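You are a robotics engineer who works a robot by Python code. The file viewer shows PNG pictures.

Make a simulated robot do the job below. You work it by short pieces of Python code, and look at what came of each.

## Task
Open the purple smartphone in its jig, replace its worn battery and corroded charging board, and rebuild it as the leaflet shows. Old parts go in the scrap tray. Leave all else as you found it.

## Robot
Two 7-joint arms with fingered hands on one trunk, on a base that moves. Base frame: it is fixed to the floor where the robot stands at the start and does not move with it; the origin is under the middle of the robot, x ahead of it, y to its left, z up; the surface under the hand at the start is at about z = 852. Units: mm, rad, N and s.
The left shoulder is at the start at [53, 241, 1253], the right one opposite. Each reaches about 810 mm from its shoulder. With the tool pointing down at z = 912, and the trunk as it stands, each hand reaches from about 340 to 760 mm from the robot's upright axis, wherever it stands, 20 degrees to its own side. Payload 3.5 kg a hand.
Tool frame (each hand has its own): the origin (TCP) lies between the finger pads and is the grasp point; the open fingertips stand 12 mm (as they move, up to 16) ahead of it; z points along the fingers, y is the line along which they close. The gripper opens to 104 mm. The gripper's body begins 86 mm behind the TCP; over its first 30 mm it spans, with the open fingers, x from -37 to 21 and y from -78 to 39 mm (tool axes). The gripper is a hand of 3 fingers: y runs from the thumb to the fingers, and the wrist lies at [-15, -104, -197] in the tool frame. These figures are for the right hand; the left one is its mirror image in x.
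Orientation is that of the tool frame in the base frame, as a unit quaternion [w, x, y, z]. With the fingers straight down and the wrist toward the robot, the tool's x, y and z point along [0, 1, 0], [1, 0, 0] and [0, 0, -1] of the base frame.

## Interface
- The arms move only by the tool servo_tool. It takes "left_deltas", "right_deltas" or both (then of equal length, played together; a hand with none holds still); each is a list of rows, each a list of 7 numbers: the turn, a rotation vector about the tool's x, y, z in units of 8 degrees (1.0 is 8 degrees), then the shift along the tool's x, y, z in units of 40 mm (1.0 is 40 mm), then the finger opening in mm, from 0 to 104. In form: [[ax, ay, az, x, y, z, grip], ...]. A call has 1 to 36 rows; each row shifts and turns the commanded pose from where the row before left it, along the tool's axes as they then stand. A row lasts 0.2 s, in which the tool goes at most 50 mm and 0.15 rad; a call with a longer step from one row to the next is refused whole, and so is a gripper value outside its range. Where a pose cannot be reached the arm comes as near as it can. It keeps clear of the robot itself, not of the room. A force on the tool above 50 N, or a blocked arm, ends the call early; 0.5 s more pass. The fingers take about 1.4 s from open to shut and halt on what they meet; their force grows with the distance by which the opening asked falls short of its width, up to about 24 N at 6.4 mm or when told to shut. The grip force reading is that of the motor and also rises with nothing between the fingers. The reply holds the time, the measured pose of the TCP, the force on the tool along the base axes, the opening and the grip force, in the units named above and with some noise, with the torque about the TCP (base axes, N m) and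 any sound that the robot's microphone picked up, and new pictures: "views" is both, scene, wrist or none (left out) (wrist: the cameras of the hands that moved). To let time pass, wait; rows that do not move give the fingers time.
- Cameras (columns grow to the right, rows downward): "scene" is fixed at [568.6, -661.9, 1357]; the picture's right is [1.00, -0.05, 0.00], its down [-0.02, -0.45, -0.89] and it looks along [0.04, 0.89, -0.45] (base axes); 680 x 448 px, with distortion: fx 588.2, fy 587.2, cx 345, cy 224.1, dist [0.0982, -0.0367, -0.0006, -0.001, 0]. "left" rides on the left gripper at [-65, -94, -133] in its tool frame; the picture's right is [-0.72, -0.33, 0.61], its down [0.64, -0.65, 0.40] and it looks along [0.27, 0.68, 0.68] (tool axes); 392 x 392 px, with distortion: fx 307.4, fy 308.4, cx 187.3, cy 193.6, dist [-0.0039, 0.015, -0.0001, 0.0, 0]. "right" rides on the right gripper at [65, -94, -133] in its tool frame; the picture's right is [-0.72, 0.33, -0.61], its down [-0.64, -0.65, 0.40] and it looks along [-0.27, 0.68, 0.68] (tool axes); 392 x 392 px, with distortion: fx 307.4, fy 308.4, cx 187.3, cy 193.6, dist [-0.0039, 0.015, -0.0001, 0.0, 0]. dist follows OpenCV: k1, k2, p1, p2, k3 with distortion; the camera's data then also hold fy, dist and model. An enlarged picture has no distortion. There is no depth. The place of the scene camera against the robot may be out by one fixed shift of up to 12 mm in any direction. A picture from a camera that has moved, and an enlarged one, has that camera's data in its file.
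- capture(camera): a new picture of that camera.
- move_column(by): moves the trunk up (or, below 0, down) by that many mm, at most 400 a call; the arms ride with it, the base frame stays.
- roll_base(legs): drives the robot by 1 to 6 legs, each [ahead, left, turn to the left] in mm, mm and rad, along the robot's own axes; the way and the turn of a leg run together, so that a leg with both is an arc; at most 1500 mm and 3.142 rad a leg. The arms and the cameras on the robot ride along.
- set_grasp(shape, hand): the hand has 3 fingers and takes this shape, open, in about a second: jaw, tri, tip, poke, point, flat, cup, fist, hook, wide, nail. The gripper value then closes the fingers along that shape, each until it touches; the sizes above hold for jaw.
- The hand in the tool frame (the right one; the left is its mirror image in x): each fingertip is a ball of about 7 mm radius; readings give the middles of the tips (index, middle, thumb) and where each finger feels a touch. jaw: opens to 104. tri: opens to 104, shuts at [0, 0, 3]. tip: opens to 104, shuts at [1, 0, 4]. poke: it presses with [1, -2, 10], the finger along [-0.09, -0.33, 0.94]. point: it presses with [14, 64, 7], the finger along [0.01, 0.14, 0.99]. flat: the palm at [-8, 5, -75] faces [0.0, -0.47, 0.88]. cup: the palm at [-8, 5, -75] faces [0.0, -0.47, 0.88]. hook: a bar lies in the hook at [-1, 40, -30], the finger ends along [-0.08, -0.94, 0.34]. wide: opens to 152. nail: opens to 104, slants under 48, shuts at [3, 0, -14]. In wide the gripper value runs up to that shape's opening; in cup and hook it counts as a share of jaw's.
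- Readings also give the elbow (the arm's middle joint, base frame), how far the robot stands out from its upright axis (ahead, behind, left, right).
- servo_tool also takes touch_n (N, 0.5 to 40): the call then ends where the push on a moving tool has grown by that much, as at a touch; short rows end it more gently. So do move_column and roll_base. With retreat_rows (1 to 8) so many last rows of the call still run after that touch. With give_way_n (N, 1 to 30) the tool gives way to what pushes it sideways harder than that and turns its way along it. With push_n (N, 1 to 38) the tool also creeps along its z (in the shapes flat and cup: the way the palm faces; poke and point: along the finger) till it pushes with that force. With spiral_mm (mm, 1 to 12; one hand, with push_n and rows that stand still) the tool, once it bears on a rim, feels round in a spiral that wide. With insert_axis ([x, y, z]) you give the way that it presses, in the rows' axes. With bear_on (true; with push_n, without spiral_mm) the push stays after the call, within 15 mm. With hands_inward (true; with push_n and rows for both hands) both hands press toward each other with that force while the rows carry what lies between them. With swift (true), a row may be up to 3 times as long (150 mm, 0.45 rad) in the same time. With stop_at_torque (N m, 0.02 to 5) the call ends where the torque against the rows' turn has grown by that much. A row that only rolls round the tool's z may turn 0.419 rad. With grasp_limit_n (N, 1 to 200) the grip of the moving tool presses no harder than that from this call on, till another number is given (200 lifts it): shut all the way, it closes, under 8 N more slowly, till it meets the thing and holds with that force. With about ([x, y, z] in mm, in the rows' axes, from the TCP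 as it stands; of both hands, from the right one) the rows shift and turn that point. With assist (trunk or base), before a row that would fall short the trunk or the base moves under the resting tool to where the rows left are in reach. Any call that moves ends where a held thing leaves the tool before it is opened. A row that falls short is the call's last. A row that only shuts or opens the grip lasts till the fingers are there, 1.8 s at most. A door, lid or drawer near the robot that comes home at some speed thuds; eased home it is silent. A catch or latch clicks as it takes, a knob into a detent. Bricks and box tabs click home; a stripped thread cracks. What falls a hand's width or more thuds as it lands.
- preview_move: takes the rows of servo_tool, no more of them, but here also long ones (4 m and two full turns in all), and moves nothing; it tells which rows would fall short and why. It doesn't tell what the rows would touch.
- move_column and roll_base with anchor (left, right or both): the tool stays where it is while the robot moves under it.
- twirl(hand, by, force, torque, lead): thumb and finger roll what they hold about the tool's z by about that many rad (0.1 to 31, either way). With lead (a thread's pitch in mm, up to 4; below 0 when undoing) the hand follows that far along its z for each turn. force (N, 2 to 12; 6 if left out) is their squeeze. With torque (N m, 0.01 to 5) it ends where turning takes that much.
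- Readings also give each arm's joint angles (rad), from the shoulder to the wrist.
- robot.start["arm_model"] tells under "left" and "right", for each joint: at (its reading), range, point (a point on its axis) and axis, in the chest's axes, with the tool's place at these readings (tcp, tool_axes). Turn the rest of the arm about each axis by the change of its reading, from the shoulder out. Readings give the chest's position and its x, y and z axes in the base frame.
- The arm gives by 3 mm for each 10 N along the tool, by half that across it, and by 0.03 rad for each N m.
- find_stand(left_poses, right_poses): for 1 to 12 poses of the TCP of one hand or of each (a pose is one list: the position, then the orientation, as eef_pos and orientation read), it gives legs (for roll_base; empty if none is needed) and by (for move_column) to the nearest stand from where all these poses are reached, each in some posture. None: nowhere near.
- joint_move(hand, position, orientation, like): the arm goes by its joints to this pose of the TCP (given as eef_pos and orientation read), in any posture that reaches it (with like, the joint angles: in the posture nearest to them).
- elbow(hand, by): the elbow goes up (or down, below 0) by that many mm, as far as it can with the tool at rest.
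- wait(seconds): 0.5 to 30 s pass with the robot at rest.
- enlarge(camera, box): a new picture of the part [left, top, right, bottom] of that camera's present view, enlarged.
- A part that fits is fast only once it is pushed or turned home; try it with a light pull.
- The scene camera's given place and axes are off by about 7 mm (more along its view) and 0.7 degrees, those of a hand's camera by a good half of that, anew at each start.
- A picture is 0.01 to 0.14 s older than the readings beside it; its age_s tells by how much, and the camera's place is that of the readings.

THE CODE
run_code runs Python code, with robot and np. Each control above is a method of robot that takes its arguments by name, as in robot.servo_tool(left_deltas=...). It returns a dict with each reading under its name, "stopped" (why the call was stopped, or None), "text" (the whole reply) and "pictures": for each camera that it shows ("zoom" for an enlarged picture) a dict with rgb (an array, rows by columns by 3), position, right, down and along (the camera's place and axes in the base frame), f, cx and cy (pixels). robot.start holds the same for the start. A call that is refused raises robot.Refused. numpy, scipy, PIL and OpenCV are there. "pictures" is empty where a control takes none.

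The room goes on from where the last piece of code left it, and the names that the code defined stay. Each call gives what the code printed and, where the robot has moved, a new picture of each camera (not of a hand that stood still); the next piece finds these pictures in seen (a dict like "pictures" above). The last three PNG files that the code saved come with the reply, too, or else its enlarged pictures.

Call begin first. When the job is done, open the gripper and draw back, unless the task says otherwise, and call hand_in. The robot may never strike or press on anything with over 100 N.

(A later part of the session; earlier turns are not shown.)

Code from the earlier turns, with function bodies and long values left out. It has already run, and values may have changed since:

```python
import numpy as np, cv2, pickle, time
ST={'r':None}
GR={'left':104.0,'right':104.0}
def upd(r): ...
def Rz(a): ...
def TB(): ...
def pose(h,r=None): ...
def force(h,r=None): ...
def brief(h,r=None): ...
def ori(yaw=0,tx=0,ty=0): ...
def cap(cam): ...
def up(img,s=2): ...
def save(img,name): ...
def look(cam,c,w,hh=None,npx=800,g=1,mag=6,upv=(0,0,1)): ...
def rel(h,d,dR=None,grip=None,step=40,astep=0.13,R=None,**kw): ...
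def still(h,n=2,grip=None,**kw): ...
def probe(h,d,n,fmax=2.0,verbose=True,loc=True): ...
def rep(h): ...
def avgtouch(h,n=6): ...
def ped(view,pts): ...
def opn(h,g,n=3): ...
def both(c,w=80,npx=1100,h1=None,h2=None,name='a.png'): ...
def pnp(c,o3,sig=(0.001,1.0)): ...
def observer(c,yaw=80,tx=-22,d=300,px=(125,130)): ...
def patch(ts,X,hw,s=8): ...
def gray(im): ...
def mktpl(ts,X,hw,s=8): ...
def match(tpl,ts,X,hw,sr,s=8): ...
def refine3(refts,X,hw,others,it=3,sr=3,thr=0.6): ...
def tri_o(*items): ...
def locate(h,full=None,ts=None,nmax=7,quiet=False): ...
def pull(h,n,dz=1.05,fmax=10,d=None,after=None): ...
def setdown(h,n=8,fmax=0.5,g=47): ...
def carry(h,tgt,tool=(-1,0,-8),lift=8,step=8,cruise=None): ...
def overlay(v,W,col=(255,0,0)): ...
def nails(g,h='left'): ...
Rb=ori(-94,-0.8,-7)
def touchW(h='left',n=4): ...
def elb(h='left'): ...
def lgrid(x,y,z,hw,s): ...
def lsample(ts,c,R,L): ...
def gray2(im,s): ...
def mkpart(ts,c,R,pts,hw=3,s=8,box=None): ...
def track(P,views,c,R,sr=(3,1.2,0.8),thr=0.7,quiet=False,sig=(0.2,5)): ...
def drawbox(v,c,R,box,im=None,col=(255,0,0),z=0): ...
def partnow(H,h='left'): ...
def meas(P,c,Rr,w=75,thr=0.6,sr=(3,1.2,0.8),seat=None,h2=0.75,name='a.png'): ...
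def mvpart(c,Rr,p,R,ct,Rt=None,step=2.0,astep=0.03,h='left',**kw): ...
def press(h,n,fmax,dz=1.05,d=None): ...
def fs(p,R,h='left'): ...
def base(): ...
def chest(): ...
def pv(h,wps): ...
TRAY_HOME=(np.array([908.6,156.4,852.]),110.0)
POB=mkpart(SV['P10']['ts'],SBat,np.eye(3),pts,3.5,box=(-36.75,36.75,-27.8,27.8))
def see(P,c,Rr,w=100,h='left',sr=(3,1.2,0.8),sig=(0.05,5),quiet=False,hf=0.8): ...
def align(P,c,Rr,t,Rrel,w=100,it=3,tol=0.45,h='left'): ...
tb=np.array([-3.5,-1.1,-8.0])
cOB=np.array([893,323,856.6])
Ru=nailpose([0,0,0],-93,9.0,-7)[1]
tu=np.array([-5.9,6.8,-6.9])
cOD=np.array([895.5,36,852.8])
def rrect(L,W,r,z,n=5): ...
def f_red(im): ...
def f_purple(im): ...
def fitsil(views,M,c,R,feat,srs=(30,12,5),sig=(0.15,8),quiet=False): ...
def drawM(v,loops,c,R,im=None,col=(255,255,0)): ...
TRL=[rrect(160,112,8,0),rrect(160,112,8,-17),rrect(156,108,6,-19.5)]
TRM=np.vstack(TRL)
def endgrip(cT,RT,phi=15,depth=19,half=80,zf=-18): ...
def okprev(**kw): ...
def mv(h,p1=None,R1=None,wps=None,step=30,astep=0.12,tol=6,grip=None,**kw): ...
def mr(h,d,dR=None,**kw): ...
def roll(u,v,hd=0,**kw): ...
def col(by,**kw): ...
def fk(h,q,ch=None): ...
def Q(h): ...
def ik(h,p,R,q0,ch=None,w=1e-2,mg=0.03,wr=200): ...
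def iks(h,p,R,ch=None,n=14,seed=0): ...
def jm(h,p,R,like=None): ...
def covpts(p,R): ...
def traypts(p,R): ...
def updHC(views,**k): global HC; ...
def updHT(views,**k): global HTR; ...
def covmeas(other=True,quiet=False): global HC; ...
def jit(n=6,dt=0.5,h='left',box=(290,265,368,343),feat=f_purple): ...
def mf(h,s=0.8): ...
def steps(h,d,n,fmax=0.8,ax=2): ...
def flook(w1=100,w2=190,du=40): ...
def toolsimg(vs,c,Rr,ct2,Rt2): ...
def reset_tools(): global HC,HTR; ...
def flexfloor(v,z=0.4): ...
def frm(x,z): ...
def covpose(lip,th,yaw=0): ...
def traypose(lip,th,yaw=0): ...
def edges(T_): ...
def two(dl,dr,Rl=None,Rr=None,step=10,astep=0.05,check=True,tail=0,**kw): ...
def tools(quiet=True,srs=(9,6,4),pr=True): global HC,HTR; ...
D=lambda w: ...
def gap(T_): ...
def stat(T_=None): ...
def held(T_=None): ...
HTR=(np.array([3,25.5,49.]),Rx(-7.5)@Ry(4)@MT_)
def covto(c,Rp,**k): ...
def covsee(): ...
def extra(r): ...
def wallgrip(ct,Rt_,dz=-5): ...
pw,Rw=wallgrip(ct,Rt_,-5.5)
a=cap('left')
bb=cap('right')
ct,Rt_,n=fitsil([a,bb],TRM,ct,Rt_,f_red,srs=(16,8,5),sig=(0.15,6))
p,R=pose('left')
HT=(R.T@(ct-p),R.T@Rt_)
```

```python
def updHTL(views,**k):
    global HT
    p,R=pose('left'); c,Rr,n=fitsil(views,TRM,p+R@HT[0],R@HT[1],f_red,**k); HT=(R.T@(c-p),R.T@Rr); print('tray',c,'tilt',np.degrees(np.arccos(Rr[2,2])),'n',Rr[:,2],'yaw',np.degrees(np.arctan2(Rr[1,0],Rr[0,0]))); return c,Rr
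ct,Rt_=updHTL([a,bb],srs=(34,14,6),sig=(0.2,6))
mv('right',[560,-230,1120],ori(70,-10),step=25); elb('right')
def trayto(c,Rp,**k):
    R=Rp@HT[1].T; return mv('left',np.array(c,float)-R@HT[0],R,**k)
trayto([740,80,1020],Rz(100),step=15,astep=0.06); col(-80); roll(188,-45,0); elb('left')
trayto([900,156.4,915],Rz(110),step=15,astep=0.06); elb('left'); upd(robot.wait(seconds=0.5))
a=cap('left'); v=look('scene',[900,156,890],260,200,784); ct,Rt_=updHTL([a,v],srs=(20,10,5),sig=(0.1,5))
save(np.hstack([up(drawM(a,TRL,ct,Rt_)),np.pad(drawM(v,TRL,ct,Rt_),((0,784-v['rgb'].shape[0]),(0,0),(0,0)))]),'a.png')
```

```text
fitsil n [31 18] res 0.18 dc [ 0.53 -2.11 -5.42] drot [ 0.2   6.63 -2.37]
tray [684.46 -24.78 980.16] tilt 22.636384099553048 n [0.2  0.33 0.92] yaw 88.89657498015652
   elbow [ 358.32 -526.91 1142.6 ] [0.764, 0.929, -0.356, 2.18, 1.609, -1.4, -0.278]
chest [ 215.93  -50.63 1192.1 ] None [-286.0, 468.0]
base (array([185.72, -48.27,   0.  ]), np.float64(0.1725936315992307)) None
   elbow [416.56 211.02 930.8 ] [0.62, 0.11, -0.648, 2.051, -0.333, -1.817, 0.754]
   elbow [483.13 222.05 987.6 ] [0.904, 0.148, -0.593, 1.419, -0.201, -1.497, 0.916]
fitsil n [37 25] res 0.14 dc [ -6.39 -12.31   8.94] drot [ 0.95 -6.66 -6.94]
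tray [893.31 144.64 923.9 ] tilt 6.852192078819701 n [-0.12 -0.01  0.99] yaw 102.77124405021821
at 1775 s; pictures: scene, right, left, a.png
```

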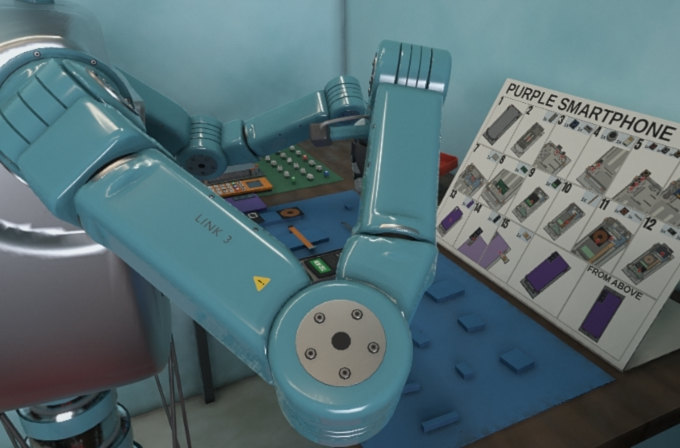

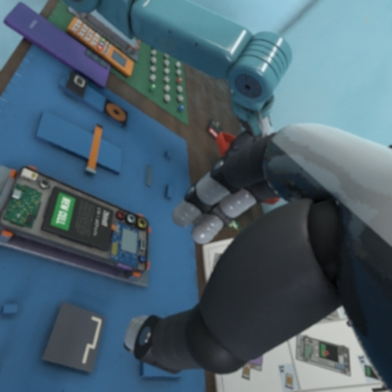

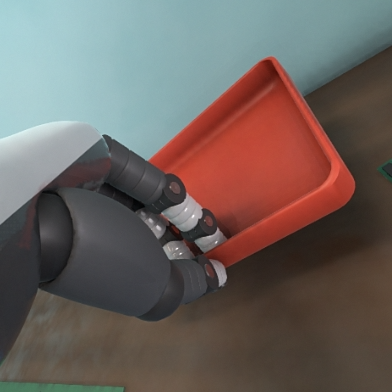

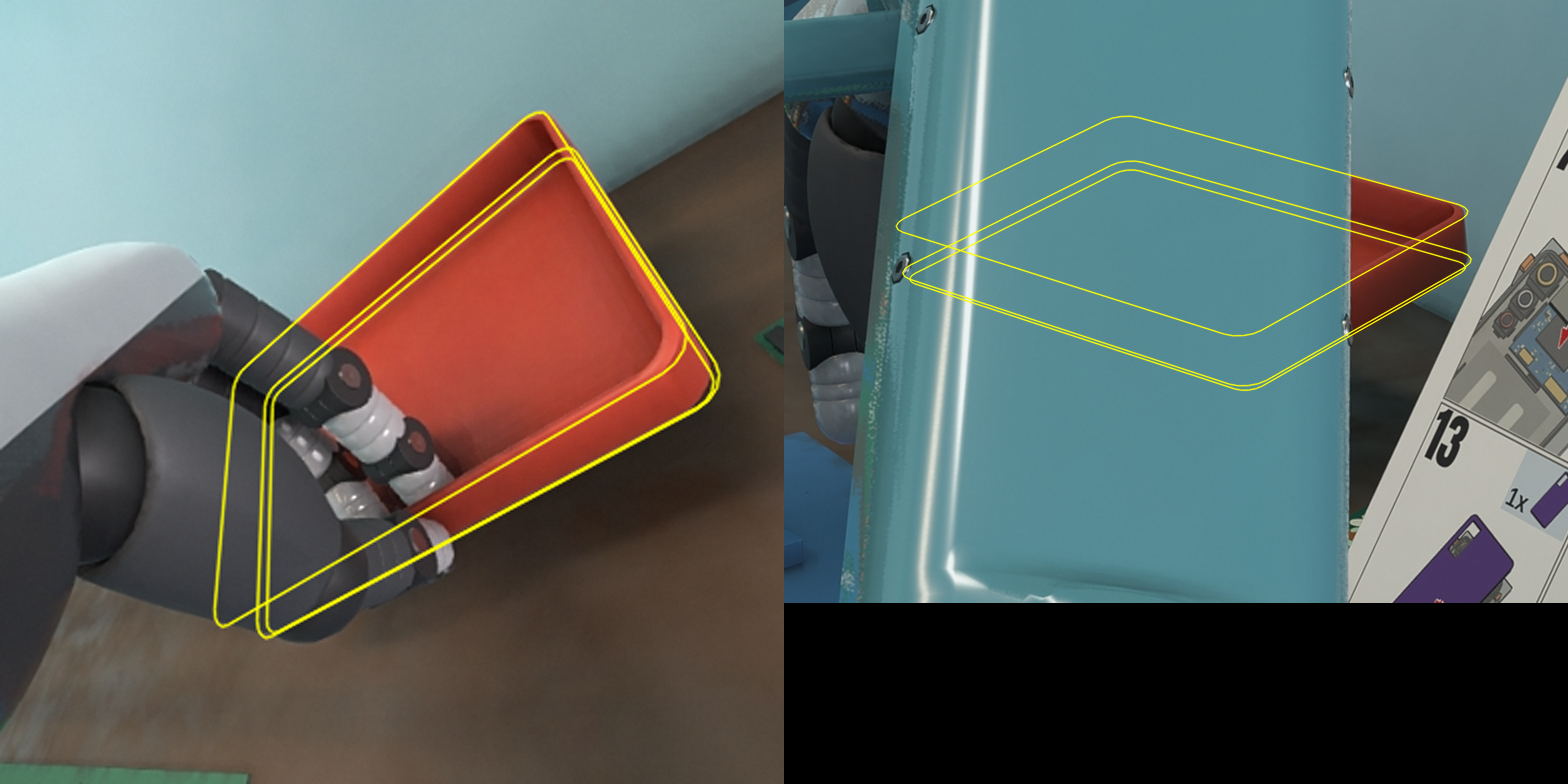

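```python
upd(robot.elbow(hand='left',by=70)); elb('left')
def traysee():
    upd(robot.wait(seconds=0.5)); a=cap('left'); v=look('scene',[900,156,880],260,200,784); c,Rr=updHTL([a,v],srs=(14,8,5),sig=(0.1,4),quiet=True)
    save(np.hstack([up(drawM(a,TRL,c,Rr)),np.pad(drawM(v,TRL,c,Rr),((0,784-v['rgb'].shape[0]),(0,0),(0,0)))]),'a.png'); return c,Rr
mr('right',[-60,0,0],step=25)
c,Rr=traysee()
trayto([908.6,156.4,886],Rz(110),step=10,astep=0.04); c,Rr=traysee()
trayto([908.6,156.4,877],Rz(110),step=4,astep=0.03,touch_n=3); elb('left')
steps('left',[0,0,-1.5],8,0.9); c,Rr=traysee()
```

```text
elbow [ 514.29  286.54 1059.6 ] [1.199, 0.389, -1.148, 1.415, 0.215, -1.492, 1.321]
tray [893.83 145.58 923.38] tilt 6.823053707548405 n [-0.12 -0.02  0.99] yaw 103.37105635021952
tray [909.93 157.12 885.18] tilt 0.378189057494704 n [-0.    0.01  1.  ] yaw 109.77375074923735
   elbow [ 524.01  244.71 1059.5 ] [1.215, 0.248, -1.121, 1.093, 0.258, -1.452, 1.297]
[859.93 144.39 869.  ] [-0.    0.21  0.09]
[858.51 142.95 867.  ] [0.29 0.3  0.62]
[858.19 142.98 866.6 ] [ 0.51 -0.49  3.5 ]
tray [909.76 154.86 872.67] tilt 1.2085999136402485 n [-0.02 -0.01  1.  ] yaw 108.7093828052493
at 1786 s; pictures: scene, right, left, a.png
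```

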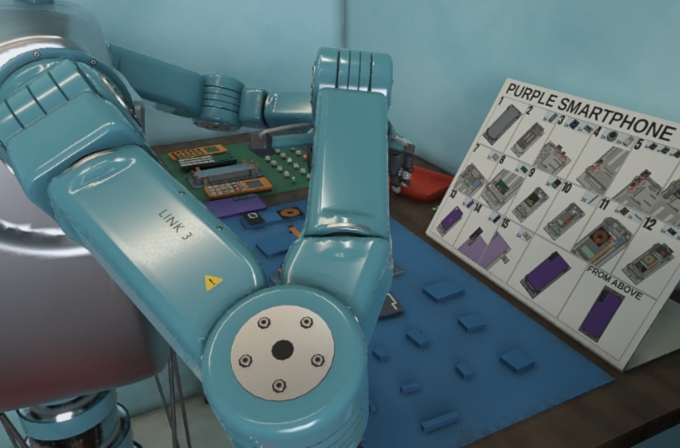

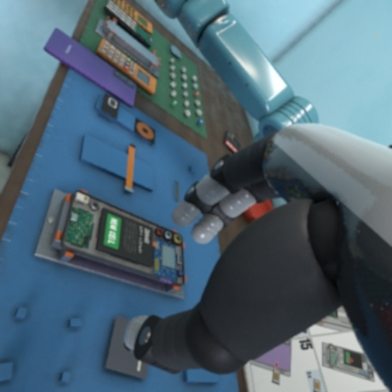

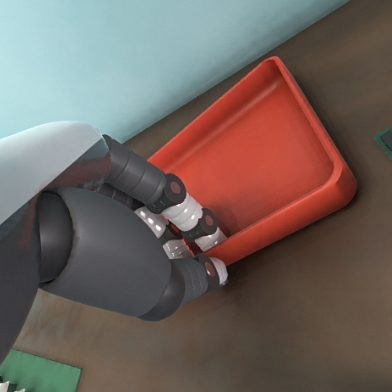

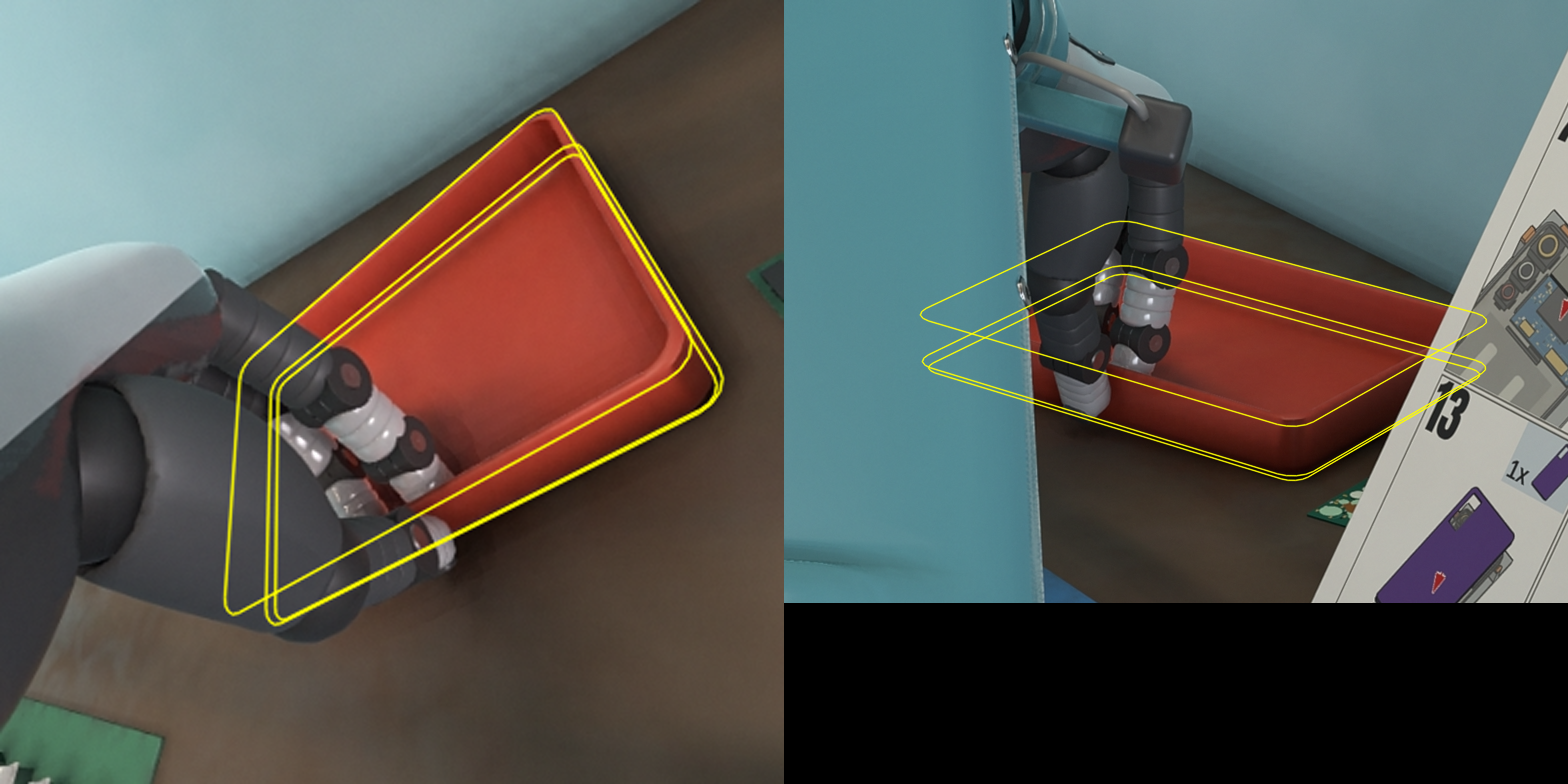

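```python
still('left',2,grip=0,grasp_limit_n=4); still('left',3,grip=10); opn('left',20); mr('left',[0,0,35],step=8); mr('left',[-20,20,50],step=20); elb('left')
a=cap('left'); cTray,RTray,n=fitsil([a],TRM,c,Rz(109),f_red,srs=(14,8,5),sig=(0.03,3)); print(cTray,np.degrees(np.arctan2(RTray[1,0],RTray[0,0])))
save(up(drawM(a,TRL,cTray,RTray)),'a.png')
import linecache
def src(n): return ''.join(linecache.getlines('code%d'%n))
hits=[n for n in range(1,260) if ('POB' in src(n) or 'cOD' in src(n))]; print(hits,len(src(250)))
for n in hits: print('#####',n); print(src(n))
```

```text
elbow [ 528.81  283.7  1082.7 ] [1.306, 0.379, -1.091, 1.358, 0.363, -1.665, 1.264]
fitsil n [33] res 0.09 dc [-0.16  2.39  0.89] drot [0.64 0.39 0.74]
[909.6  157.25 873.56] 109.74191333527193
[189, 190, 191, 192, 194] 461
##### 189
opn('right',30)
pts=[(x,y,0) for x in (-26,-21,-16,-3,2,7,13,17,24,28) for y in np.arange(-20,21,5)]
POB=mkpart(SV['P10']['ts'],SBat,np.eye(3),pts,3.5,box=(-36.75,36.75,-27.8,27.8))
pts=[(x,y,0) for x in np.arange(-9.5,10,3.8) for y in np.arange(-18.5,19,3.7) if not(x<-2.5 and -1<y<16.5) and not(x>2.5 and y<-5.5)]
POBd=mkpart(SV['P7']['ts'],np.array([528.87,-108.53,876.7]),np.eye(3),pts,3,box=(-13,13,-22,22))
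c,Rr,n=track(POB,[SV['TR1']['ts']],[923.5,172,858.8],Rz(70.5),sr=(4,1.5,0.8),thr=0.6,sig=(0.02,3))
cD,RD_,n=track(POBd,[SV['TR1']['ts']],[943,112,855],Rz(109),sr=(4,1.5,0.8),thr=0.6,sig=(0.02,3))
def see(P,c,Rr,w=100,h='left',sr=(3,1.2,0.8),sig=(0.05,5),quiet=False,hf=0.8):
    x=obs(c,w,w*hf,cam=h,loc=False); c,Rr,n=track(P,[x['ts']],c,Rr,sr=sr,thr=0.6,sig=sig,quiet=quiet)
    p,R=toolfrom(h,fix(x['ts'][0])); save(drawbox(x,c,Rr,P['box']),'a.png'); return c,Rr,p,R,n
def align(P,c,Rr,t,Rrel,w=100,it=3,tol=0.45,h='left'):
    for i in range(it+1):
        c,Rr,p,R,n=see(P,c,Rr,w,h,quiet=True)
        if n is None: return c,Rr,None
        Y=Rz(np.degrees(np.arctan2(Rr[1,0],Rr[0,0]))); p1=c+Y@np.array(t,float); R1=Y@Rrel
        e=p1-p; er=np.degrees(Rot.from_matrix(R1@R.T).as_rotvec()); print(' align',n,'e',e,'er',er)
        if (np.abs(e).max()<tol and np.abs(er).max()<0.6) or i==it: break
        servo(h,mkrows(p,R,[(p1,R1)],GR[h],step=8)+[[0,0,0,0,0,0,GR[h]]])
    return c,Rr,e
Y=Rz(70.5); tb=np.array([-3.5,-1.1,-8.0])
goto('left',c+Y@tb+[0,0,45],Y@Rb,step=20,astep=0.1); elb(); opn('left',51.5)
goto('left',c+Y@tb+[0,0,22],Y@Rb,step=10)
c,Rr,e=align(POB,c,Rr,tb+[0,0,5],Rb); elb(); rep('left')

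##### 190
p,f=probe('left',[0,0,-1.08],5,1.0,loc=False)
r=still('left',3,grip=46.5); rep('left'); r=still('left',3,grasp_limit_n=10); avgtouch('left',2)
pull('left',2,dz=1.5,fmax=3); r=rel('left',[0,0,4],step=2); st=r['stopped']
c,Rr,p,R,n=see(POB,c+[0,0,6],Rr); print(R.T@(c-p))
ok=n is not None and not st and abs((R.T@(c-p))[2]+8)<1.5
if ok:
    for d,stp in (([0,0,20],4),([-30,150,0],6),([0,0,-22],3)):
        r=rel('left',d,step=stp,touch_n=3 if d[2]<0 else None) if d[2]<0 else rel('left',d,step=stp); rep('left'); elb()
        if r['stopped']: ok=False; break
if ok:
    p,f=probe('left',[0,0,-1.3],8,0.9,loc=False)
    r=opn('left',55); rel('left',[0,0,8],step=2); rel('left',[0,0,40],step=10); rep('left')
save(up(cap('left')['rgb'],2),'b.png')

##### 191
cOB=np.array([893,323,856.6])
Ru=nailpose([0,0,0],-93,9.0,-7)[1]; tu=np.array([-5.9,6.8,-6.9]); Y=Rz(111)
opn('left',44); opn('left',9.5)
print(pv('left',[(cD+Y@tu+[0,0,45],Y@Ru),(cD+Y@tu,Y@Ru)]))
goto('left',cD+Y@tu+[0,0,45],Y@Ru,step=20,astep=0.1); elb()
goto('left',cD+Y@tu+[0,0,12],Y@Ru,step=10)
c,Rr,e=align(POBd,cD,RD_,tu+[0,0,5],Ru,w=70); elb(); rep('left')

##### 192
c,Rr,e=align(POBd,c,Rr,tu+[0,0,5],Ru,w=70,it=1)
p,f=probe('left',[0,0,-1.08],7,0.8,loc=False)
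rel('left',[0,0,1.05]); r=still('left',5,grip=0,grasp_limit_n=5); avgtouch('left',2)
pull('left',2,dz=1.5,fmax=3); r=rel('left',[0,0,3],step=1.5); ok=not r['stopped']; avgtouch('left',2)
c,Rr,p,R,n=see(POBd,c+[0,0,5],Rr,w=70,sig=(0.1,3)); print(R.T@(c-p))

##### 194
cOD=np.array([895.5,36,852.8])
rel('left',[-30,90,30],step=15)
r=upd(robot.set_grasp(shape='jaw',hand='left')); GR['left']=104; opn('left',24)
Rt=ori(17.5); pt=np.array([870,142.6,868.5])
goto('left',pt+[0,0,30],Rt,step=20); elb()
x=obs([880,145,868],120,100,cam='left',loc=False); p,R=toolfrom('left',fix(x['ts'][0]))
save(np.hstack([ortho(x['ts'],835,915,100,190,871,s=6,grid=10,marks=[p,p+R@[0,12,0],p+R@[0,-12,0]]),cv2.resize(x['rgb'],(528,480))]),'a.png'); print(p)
at 1792 s; pictures: scene, left, a.png
```

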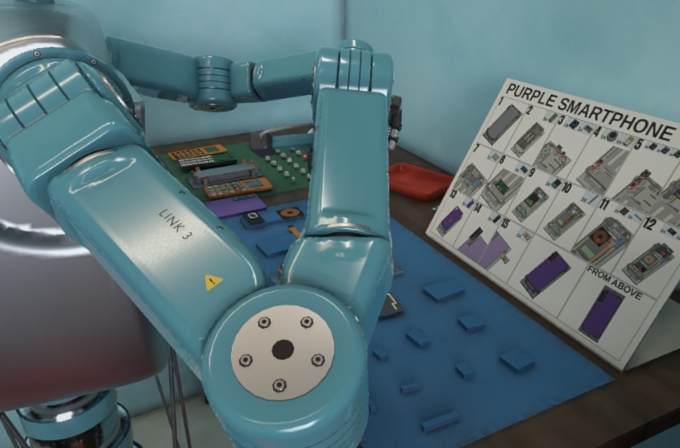

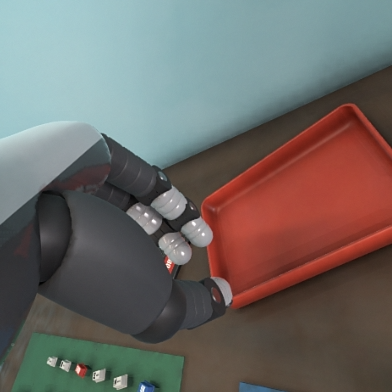

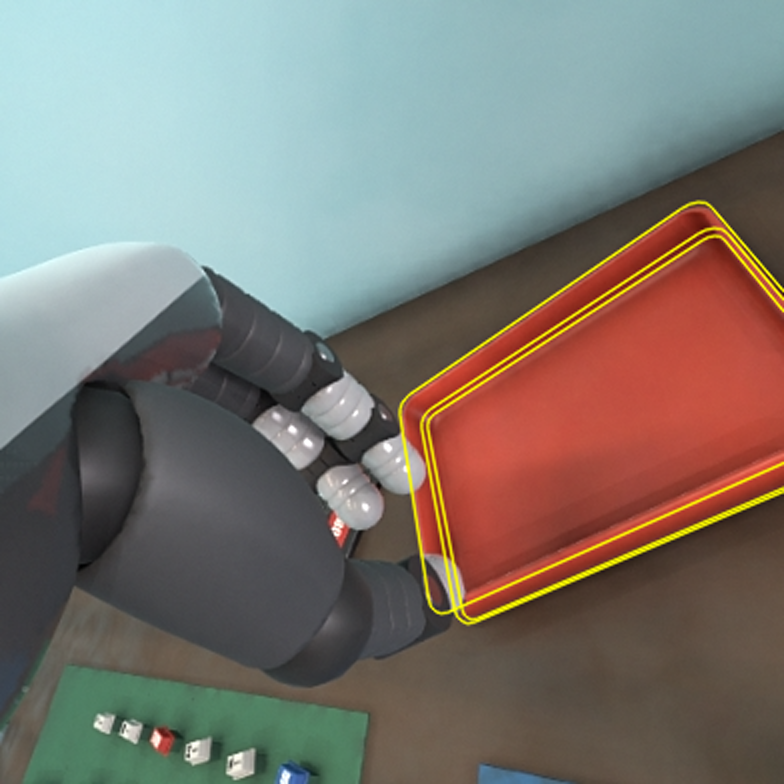

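```python
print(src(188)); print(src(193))
r=upd(robot.set_grasp(shape='nail',hand='left')); GR['left']=104; opn('left',44)
Y=Rz(70.7)
for tgt,Rg in ((cOB+Y@tb,Y@Rb),(cOD+Rz(110)@tu,Rz(110)@Ru)):
    q,e,er=ik('left',tgt,Rg,Q('left')); print(q,e,er,fk('left',q)[2][3])
save(up(cap('scene')['rgb']),'a.png')
```

```text
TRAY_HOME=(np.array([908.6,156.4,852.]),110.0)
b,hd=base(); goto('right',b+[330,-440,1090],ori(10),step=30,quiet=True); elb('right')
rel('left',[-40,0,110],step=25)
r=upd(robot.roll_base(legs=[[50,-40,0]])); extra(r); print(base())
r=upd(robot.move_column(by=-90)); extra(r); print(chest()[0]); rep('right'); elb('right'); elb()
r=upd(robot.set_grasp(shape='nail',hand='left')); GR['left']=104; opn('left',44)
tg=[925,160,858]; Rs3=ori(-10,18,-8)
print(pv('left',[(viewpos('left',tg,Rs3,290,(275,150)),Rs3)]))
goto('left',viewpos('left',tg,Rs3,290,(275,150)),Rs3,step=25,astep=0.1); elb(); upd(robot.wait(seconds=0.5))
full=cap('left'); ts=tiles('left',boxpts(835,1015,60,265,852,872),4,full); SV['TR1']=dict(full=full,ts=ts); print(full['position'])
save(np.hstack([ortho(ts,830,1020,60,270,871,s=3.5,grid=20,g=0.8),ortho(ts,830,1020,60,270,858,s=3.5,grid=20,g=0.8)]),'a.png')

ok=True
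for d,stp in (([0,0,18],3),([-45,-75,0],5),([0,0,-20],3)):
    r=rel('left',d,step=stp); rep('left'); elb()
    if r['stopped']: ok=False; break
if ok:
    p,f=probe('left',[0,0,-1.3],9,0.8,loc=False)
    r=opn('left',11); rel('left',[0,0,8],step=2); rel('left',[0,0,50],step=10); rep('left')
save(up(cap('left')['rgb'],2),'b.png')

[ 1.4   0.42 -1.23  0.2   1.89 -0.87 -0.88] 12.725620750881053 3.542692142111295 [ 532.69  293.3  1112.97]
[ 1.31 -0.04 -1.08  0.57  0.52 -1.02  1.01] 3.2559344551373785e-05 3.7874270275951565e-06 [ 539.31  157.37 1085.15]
at 1795 s; pictures: scene, left, a.png
```

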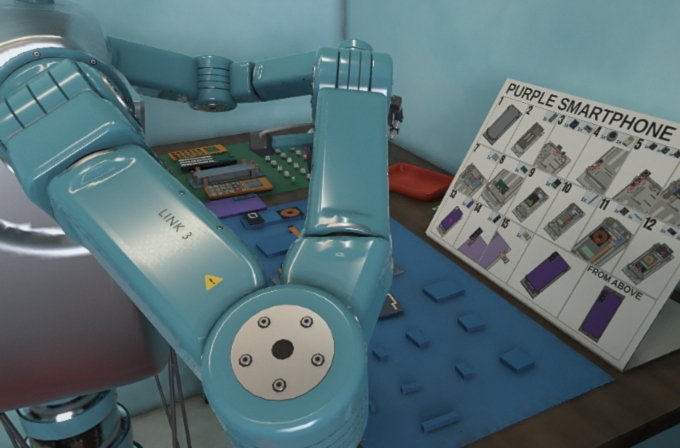

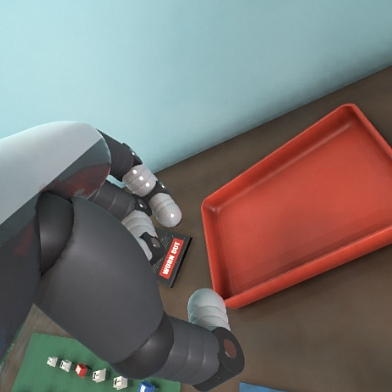

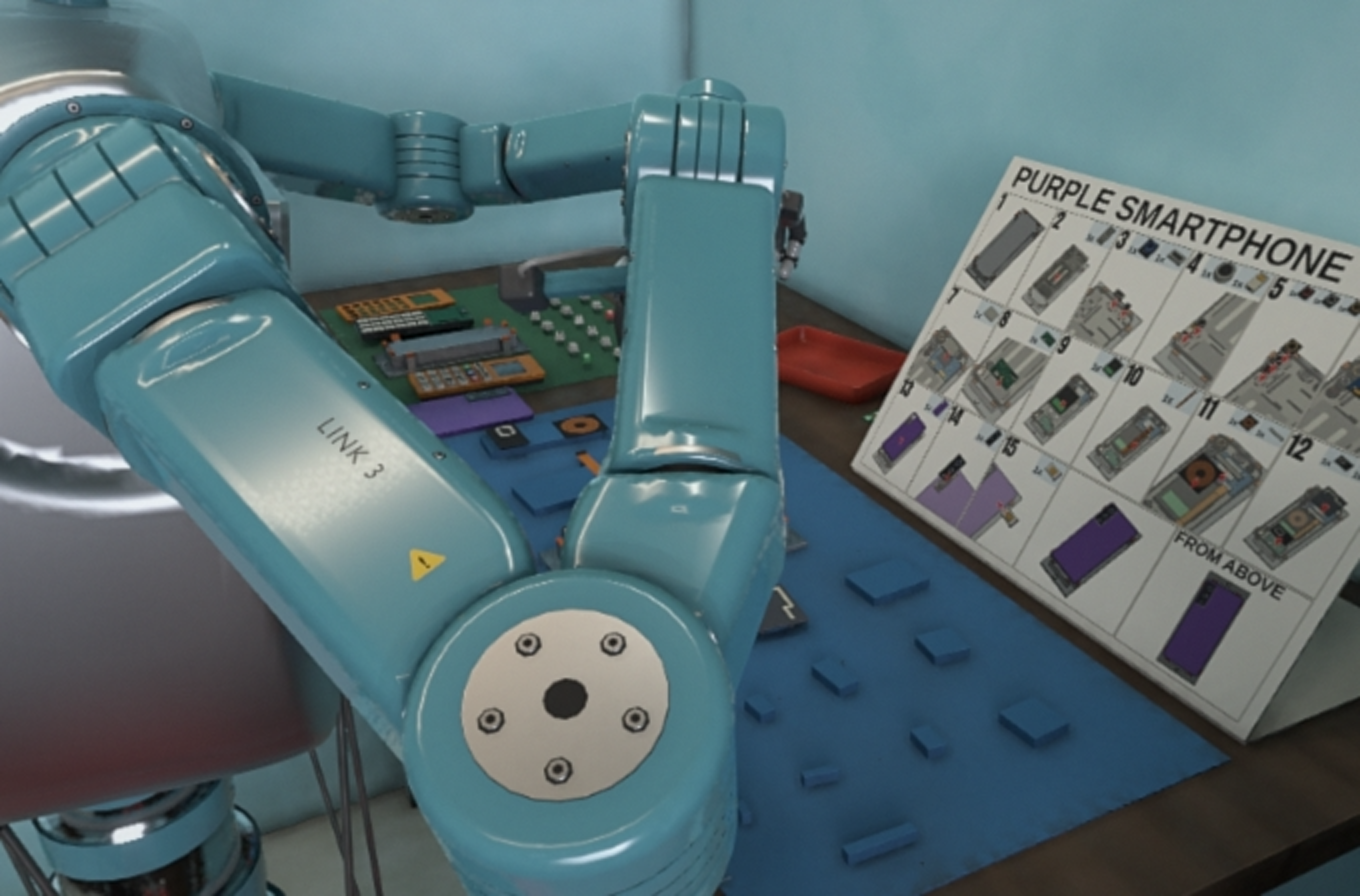

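```python
b=base()[0]; mv('right',b+[330,-440,1090],ori(10),step=30); elb('right')
mr('left',[-40,0,40],step=20)
roll(232,-65,0); col(-40)
for tgt,Rg in ((cOB+Y@tb,Y@Rb),(cOD+Rz(110)@tu,Rz(110)@Ru),(np.array([905,180,851.]),Rz(95)@Rb)):
    q,e,er=ik('left',tgt,Rg,Q('left')); print(q,e,er,fk('left',q)[2][3])
mv('left',cOB+Y@tb+[0,0,60],Y@Rb,step=20,astep=0.1); elb(); opn('left',51.5)
mv('left',cOB+Y@tb+[0,0,25],Y@Rb,step=10)
c,Rr,p,R,n=see(POB,cOB,Y,sr=(6,2,0.8)); print(n)
if n is not None: c,Rr,e=align(POB,c,Rr,tb+[0,0,5],Rb); elb(); rep('left')
```

```text
elbow [ 241.66 -566.65 1071.9 ] [-0.152, 1.091, 1.096, 2.272, 1.52, -1.805, 0.162]
base (array([231.74, -61.3 ,   0.  ]), np.float64(-0.11388526596617865)) None
chest [ 296.07  -63.96 1151.1 ] None [-245.0, 509.0]
[ 1.1   0.54 -0.23  0.85  0.98 -1.28 -0.59] 0.00010051213498138305 1.5483156451899932e-05 [ 540.48  327.52 1012.89]
[ 1.05  0.08 -0.65  1.25  0.17 -1.46  0.91] 3.6428145278288495e-05 4.995066899485538e-06 [561.17 182.67 971.19]
[ 0.99  0.42 -0.49  1.31  0.55 -1.25  0.39] 1.4841955464826892e-05 2.0997672787192672e-06 [535.91 287.89 972.73]
   elbow [ 543.2   337.56 1029.9 ] [1.173, 0.588, -0.264, 0.942, 1.007, -1.382, -0.499]
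track n [61] c [893.18 321.97 855.42] rot [-0.08  0.05 70.58] res 0.009 sd [0.05 0.05 0.02] [0.04 0.01 0.05]
[61]
 align [61] e [  2.58  -1.8  -21.88] er [-0.11 -0.07 -0.21]
 align [60] e [ 0.32  0.56 -0.3 ] er [-0.2  -0.13 -0.22]
 align [63] e [-0.15 -0.38 -0.  ] er [0.28 0.15 0.02]
   elbow [ 542.73  329.98 1016.2 ] [1.11, 0.553, -0.255, 0.846, 1.011, -1.272, -0.592]
   left p [894.66 319.11 852.7 ] F [-0.17 -0.14  0.7 ] gap 50.8 gf 0.0 None
at 1808 s; pictures: scene, right, left, a.png
```

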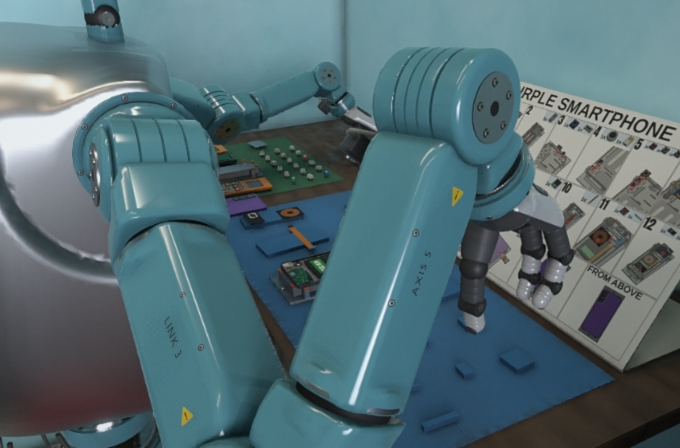

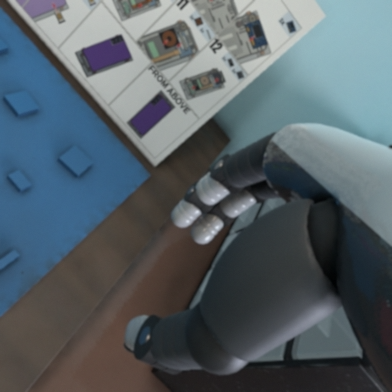

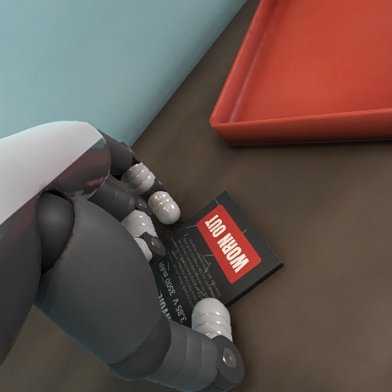

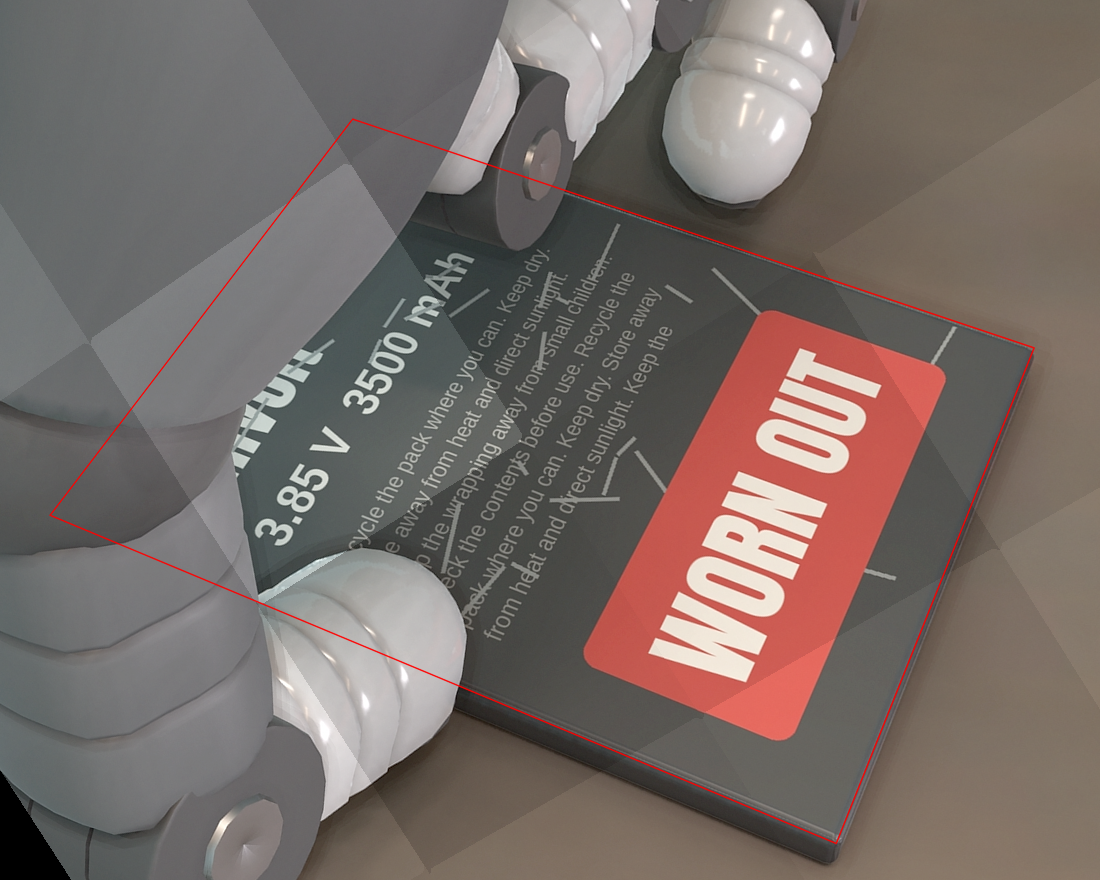

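```python
p,f=probe('left',[0,0,-1.08],5,1.0,loc=False)
r=still('left',3,grip=46.5); rep('left'); r=still('left',3,grasp_limit_n=10); avgtouch('left',2)
pull('left',2,dz=1.5,fmax=3); r=rel('left',[0,0,4],step=2); st=r['stopped']
c,Rr,p,R,n=see(POB,c+[0,0,6],Rr); print(R.T@(c-p))
ok=n is not None and not st and abs((R.T@(c-p))[2]+8)<1.5
if ok:
    mr('left',[0,0,22],step=4); mr('left',[901-c[0],180-c[1],0],Rz(28),step=6,astep=0.03); elb()
    mr('left',[0,0,-20],step=3,touch_n=3)
    p,f=probe('left',[0,0,-1.3],9,0.9,loc=False)
    r=opn('left',55); rel('left',[0,0,8],step=2); rel('left',[0,0,40],step=10); rep('left')
save(up(cap('left')['rgb'],2),'b.png')
```

```text
0 [894.66 319.11 850.7 ] F [0.14 0.06 0.41] gap 50.8 None
   1 [893.89 319.35 851.1 ] F [ 0.22 -0.    0.64] gap 50.8 None
   2 [894.6  319.47 850.3 ] F [-0.07  0.54  0.48] gap 50.8 None
   3 [893.32 320.04 848.7 ] F [-0.3   0.11  0.91] gap 51.9 [None, None, [0.9, -28.6, -6.8]]
   4 [894.56 319.38 845.2 ] F [-0.5   0.49  1.33] gap 50.5 [None, None, [1.2, -28.4, -7.8]]
   left p [894.59 319.69 845.8 ] F [-0.41  0.3   1.89] gap 50.6 gf 10.2 [[2.2, 27.9, -6.1], None, [2.3, -27.9, -4.8]]
   idx [ 3.35 27.7  -6.35] mid None th [  2.15 -27.8   -5.1 ] F [0.01 0.32 1.6 ] gap,gf [50.8 10.2] tips [ -0.1  31.1 -11.6  -1.5 -33.3 -12.4]
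   left p [894.82 318.27 847.9 ] F [-0.15  0.   -0.56] gap 50.8 gf 9.8 [[3.2, 27.9, -5.7], None, [1.9, -28.6, -4.9]]
   left p [894.27 319.95 850.2 ] F [ 0.23  0.13 -0.54] gap 50.4 gf 9.9 [[3.7, 27.9, -5.6], None, [3.1, -27.0, -4.6]]
track n [59] c [894.16 321.94 862.17] rot [ 1.48 -1.57 70.07] res 0.009 sd [0.05 0.05 0.03] [0.04 0.01 0.05]
[ 2.04 -0.5  -8.01]
   elbow [538.05 275.24 967.8 ] [0.97, 0.361, -0.384, 1.395, 0.438, -1.374, 0.415]
STOPPED: stopped in row 7 (left hand): the force on the tool changed by as much as was asked; the commanded pose now lies on the row's line, as far along as the tool got
  >> stopped in row 7 (left hand): the force on the tool changed by as much as was asked; the commanded pose now lies on the row's line, as far along as the tool got
Traceback (most recent call last):
  File "code264", line 8, in <module>
    mr('left',[0,0,-20],step=3,touch_n=3)
    ~~^^^^^^^^^^^^^^^^^^^^^^^^^^^^^^^^^^^
  File "code210", line 13, in mr
    p,R=pose(h); return mv(h,p+np.array(d,float),R if dR is None else dR@R,**kw)
                        ~~^^^^^^^^^^^^^^^^^^^^^^^^^^^^^^^^^^^^^^^^^^^^^^^^^^^^^^
  File "code210", line 10, in mv
    if r['stopped'] or e>tol: raise RuntimeError('move ended short %s %.1f'%(r['stopped'],e))
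                              ^^^^^^^^^^^^^^^^^^^^^^^^^^^^^^^^^^^^^^^^^^^^^^^^^^^^^^^^^^^^^^^
RuntimeError: move ended short stopped in row 7 (left hand): the force on the tool changed by as much as was asked; the commanded pose now lies on the row's line, as far along as the tool got 3.2
at 1829 s; pictures: scene, left, a.png
```

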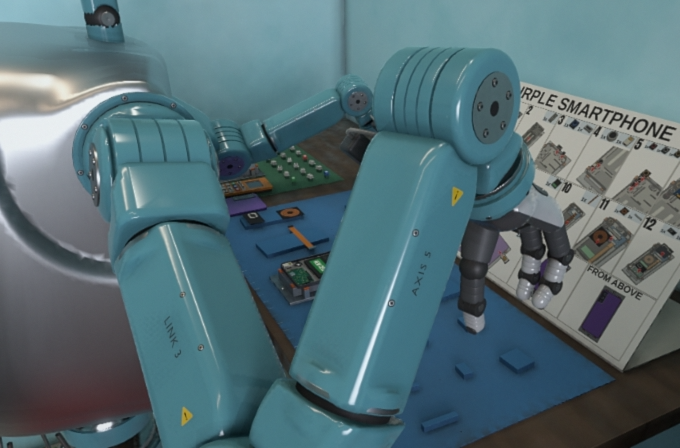

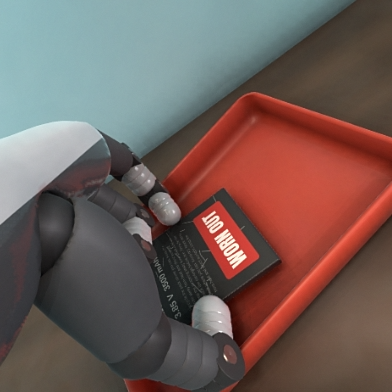

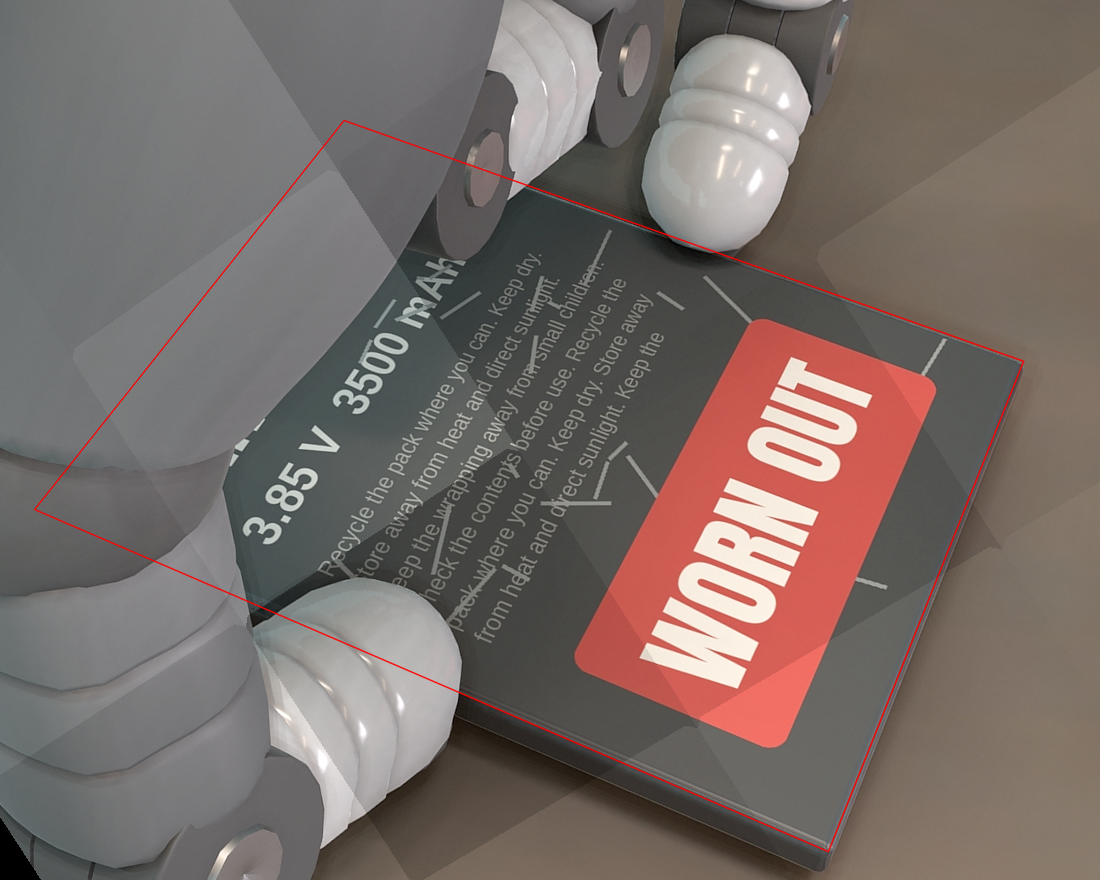

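```python
upd(robot.wait(seconds=0.8)); rep('left'); elb(); print(force('left'),TB().T@np.array(ST['r']['left_moment']))
p,R=pose('left'); print('tips in tray',(p+np.array(ST['r']['left_fingertips'])@R.T-cTray)@RTray, ST['r'].get('left_touch'))
c,Rr,p,R,n=see(POB,p+R@[2,-0.5,-8],Rz(98),w=120); print((c-cTray)@RTray)
a=cap('left'); c2,R2,n=fitsil([a],TRM,cTray,RTray,f_red,srs=(14,8,5),sig=(0.03,3))
save(up(drawM(a,TRL,cTray,RTray)),'b.png')
```

```text
left p [900.76 176.4  860.7 ] F [0.18 0.53 0.19] gap 50.6 gf 10.0 [[4.2, 27.8, -6.7], None, [3.0, -29.5, -5.3]]
   elbow [532.21 274.7  961.9 ] [0.944, 0.358, -0.387, 1.379, 0.429, -1.335, 0.412]
[0.18 0.53 0.19] [-0.02 -0.    0.01]
tips in tray [[ 14.15 -28.32  -0.92]
 [ 38.08   1.14  43.25]
 [ 30.21  32.27  -2.38]] [[4.2, 27.8, -6.7], None, [3.0, -29.5, -5.3]]
track n [59] c [897.4  178.72 868.65] rot [ 3.26 -3.6  97.85] res 0.009 sd [0.05 0.05 0.03] [0.03 0.02 0.05]
[24.26  4.22 -5.23]
fitsil n [35] res 0.1 dc [-1.77  1.18 -0.65] drot [-0.63 -0.04 -0.29]
at 1830 s; pictures: scene, a.png, b.png
```

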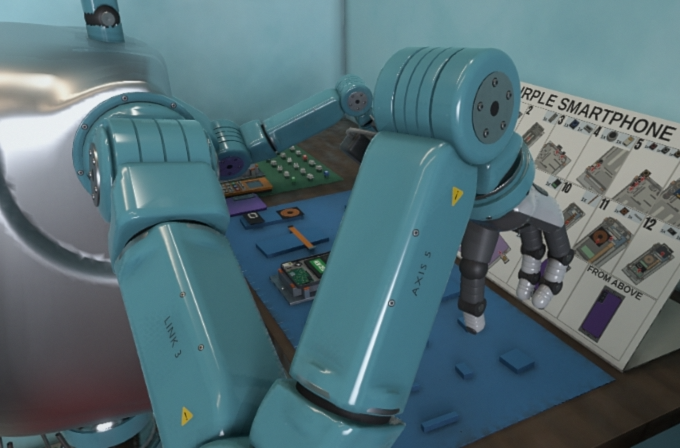

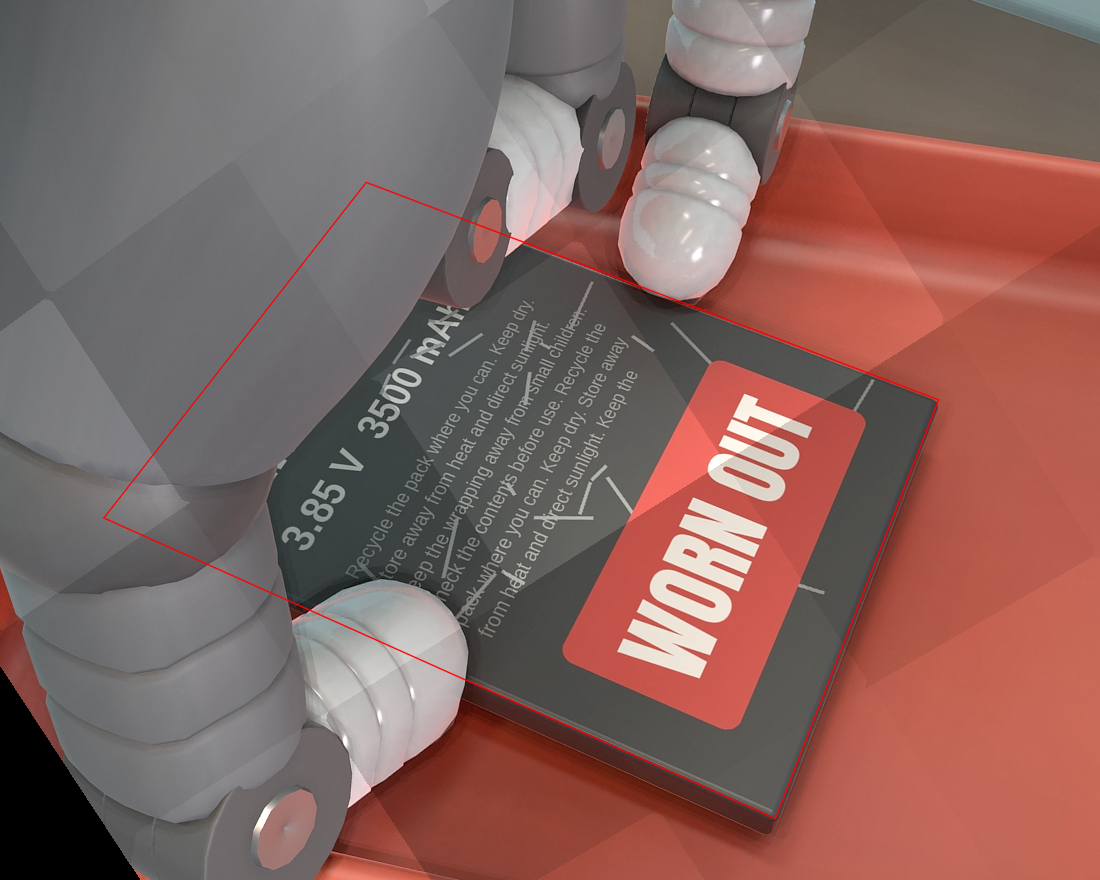

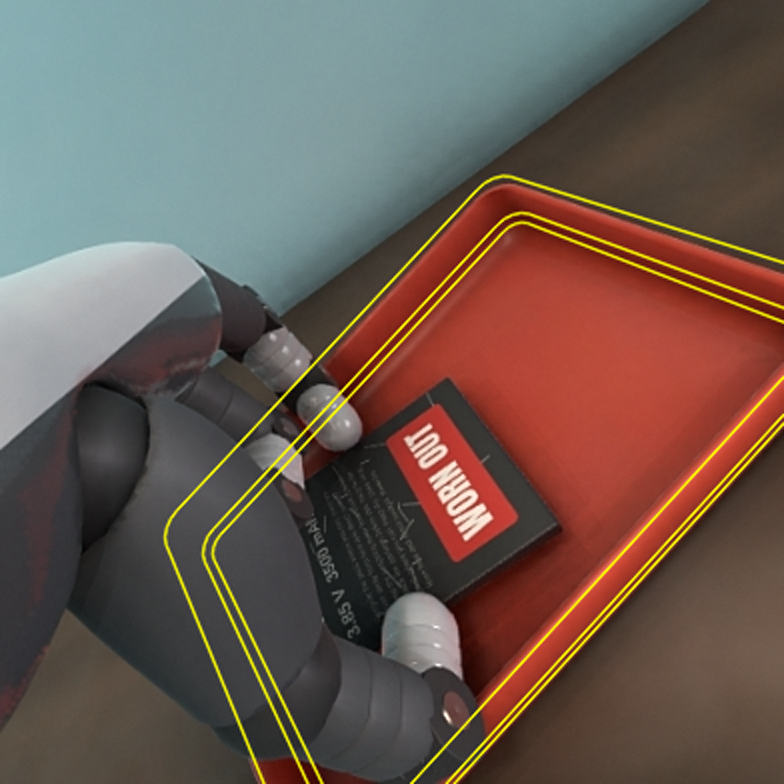

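```python
rel('left',-5.5*RTray[:,1],step=3)
p,f=probe('left',[0,0,-1.5],9,0.9,loc=False)
c,Rr,p,R,n=see(POB,p+R@[2,-0.5,-8] if p is not None else pose('left')[0]+[0,0,8],Rz(98),w=120); print(c)
```

```text
0 [905.33 178.5  860.2 ] F [-0.02  0.36  0.44] gap 50.5 [[4.1, 28.1, -6.1], None, [3.1, -28.2, -4.8]]
   1 [904.88 178.71 859.6 ] F [-0.17  0.54  1.8 ] gap 50.5 [[4.4, 27.8, -5.1], None, [2.6, -28.2, -5.7]]
track n [59] c [903.22 180.3  866.4 ] rot [ 3.5  -3.14 98.13] res 0.008 sd [0.05 0.05 0.03] [0.03 0.02 0.05]
[903.22 180.3  866.4 ]
at 1834 s; pictures: scene, left, a.png
```

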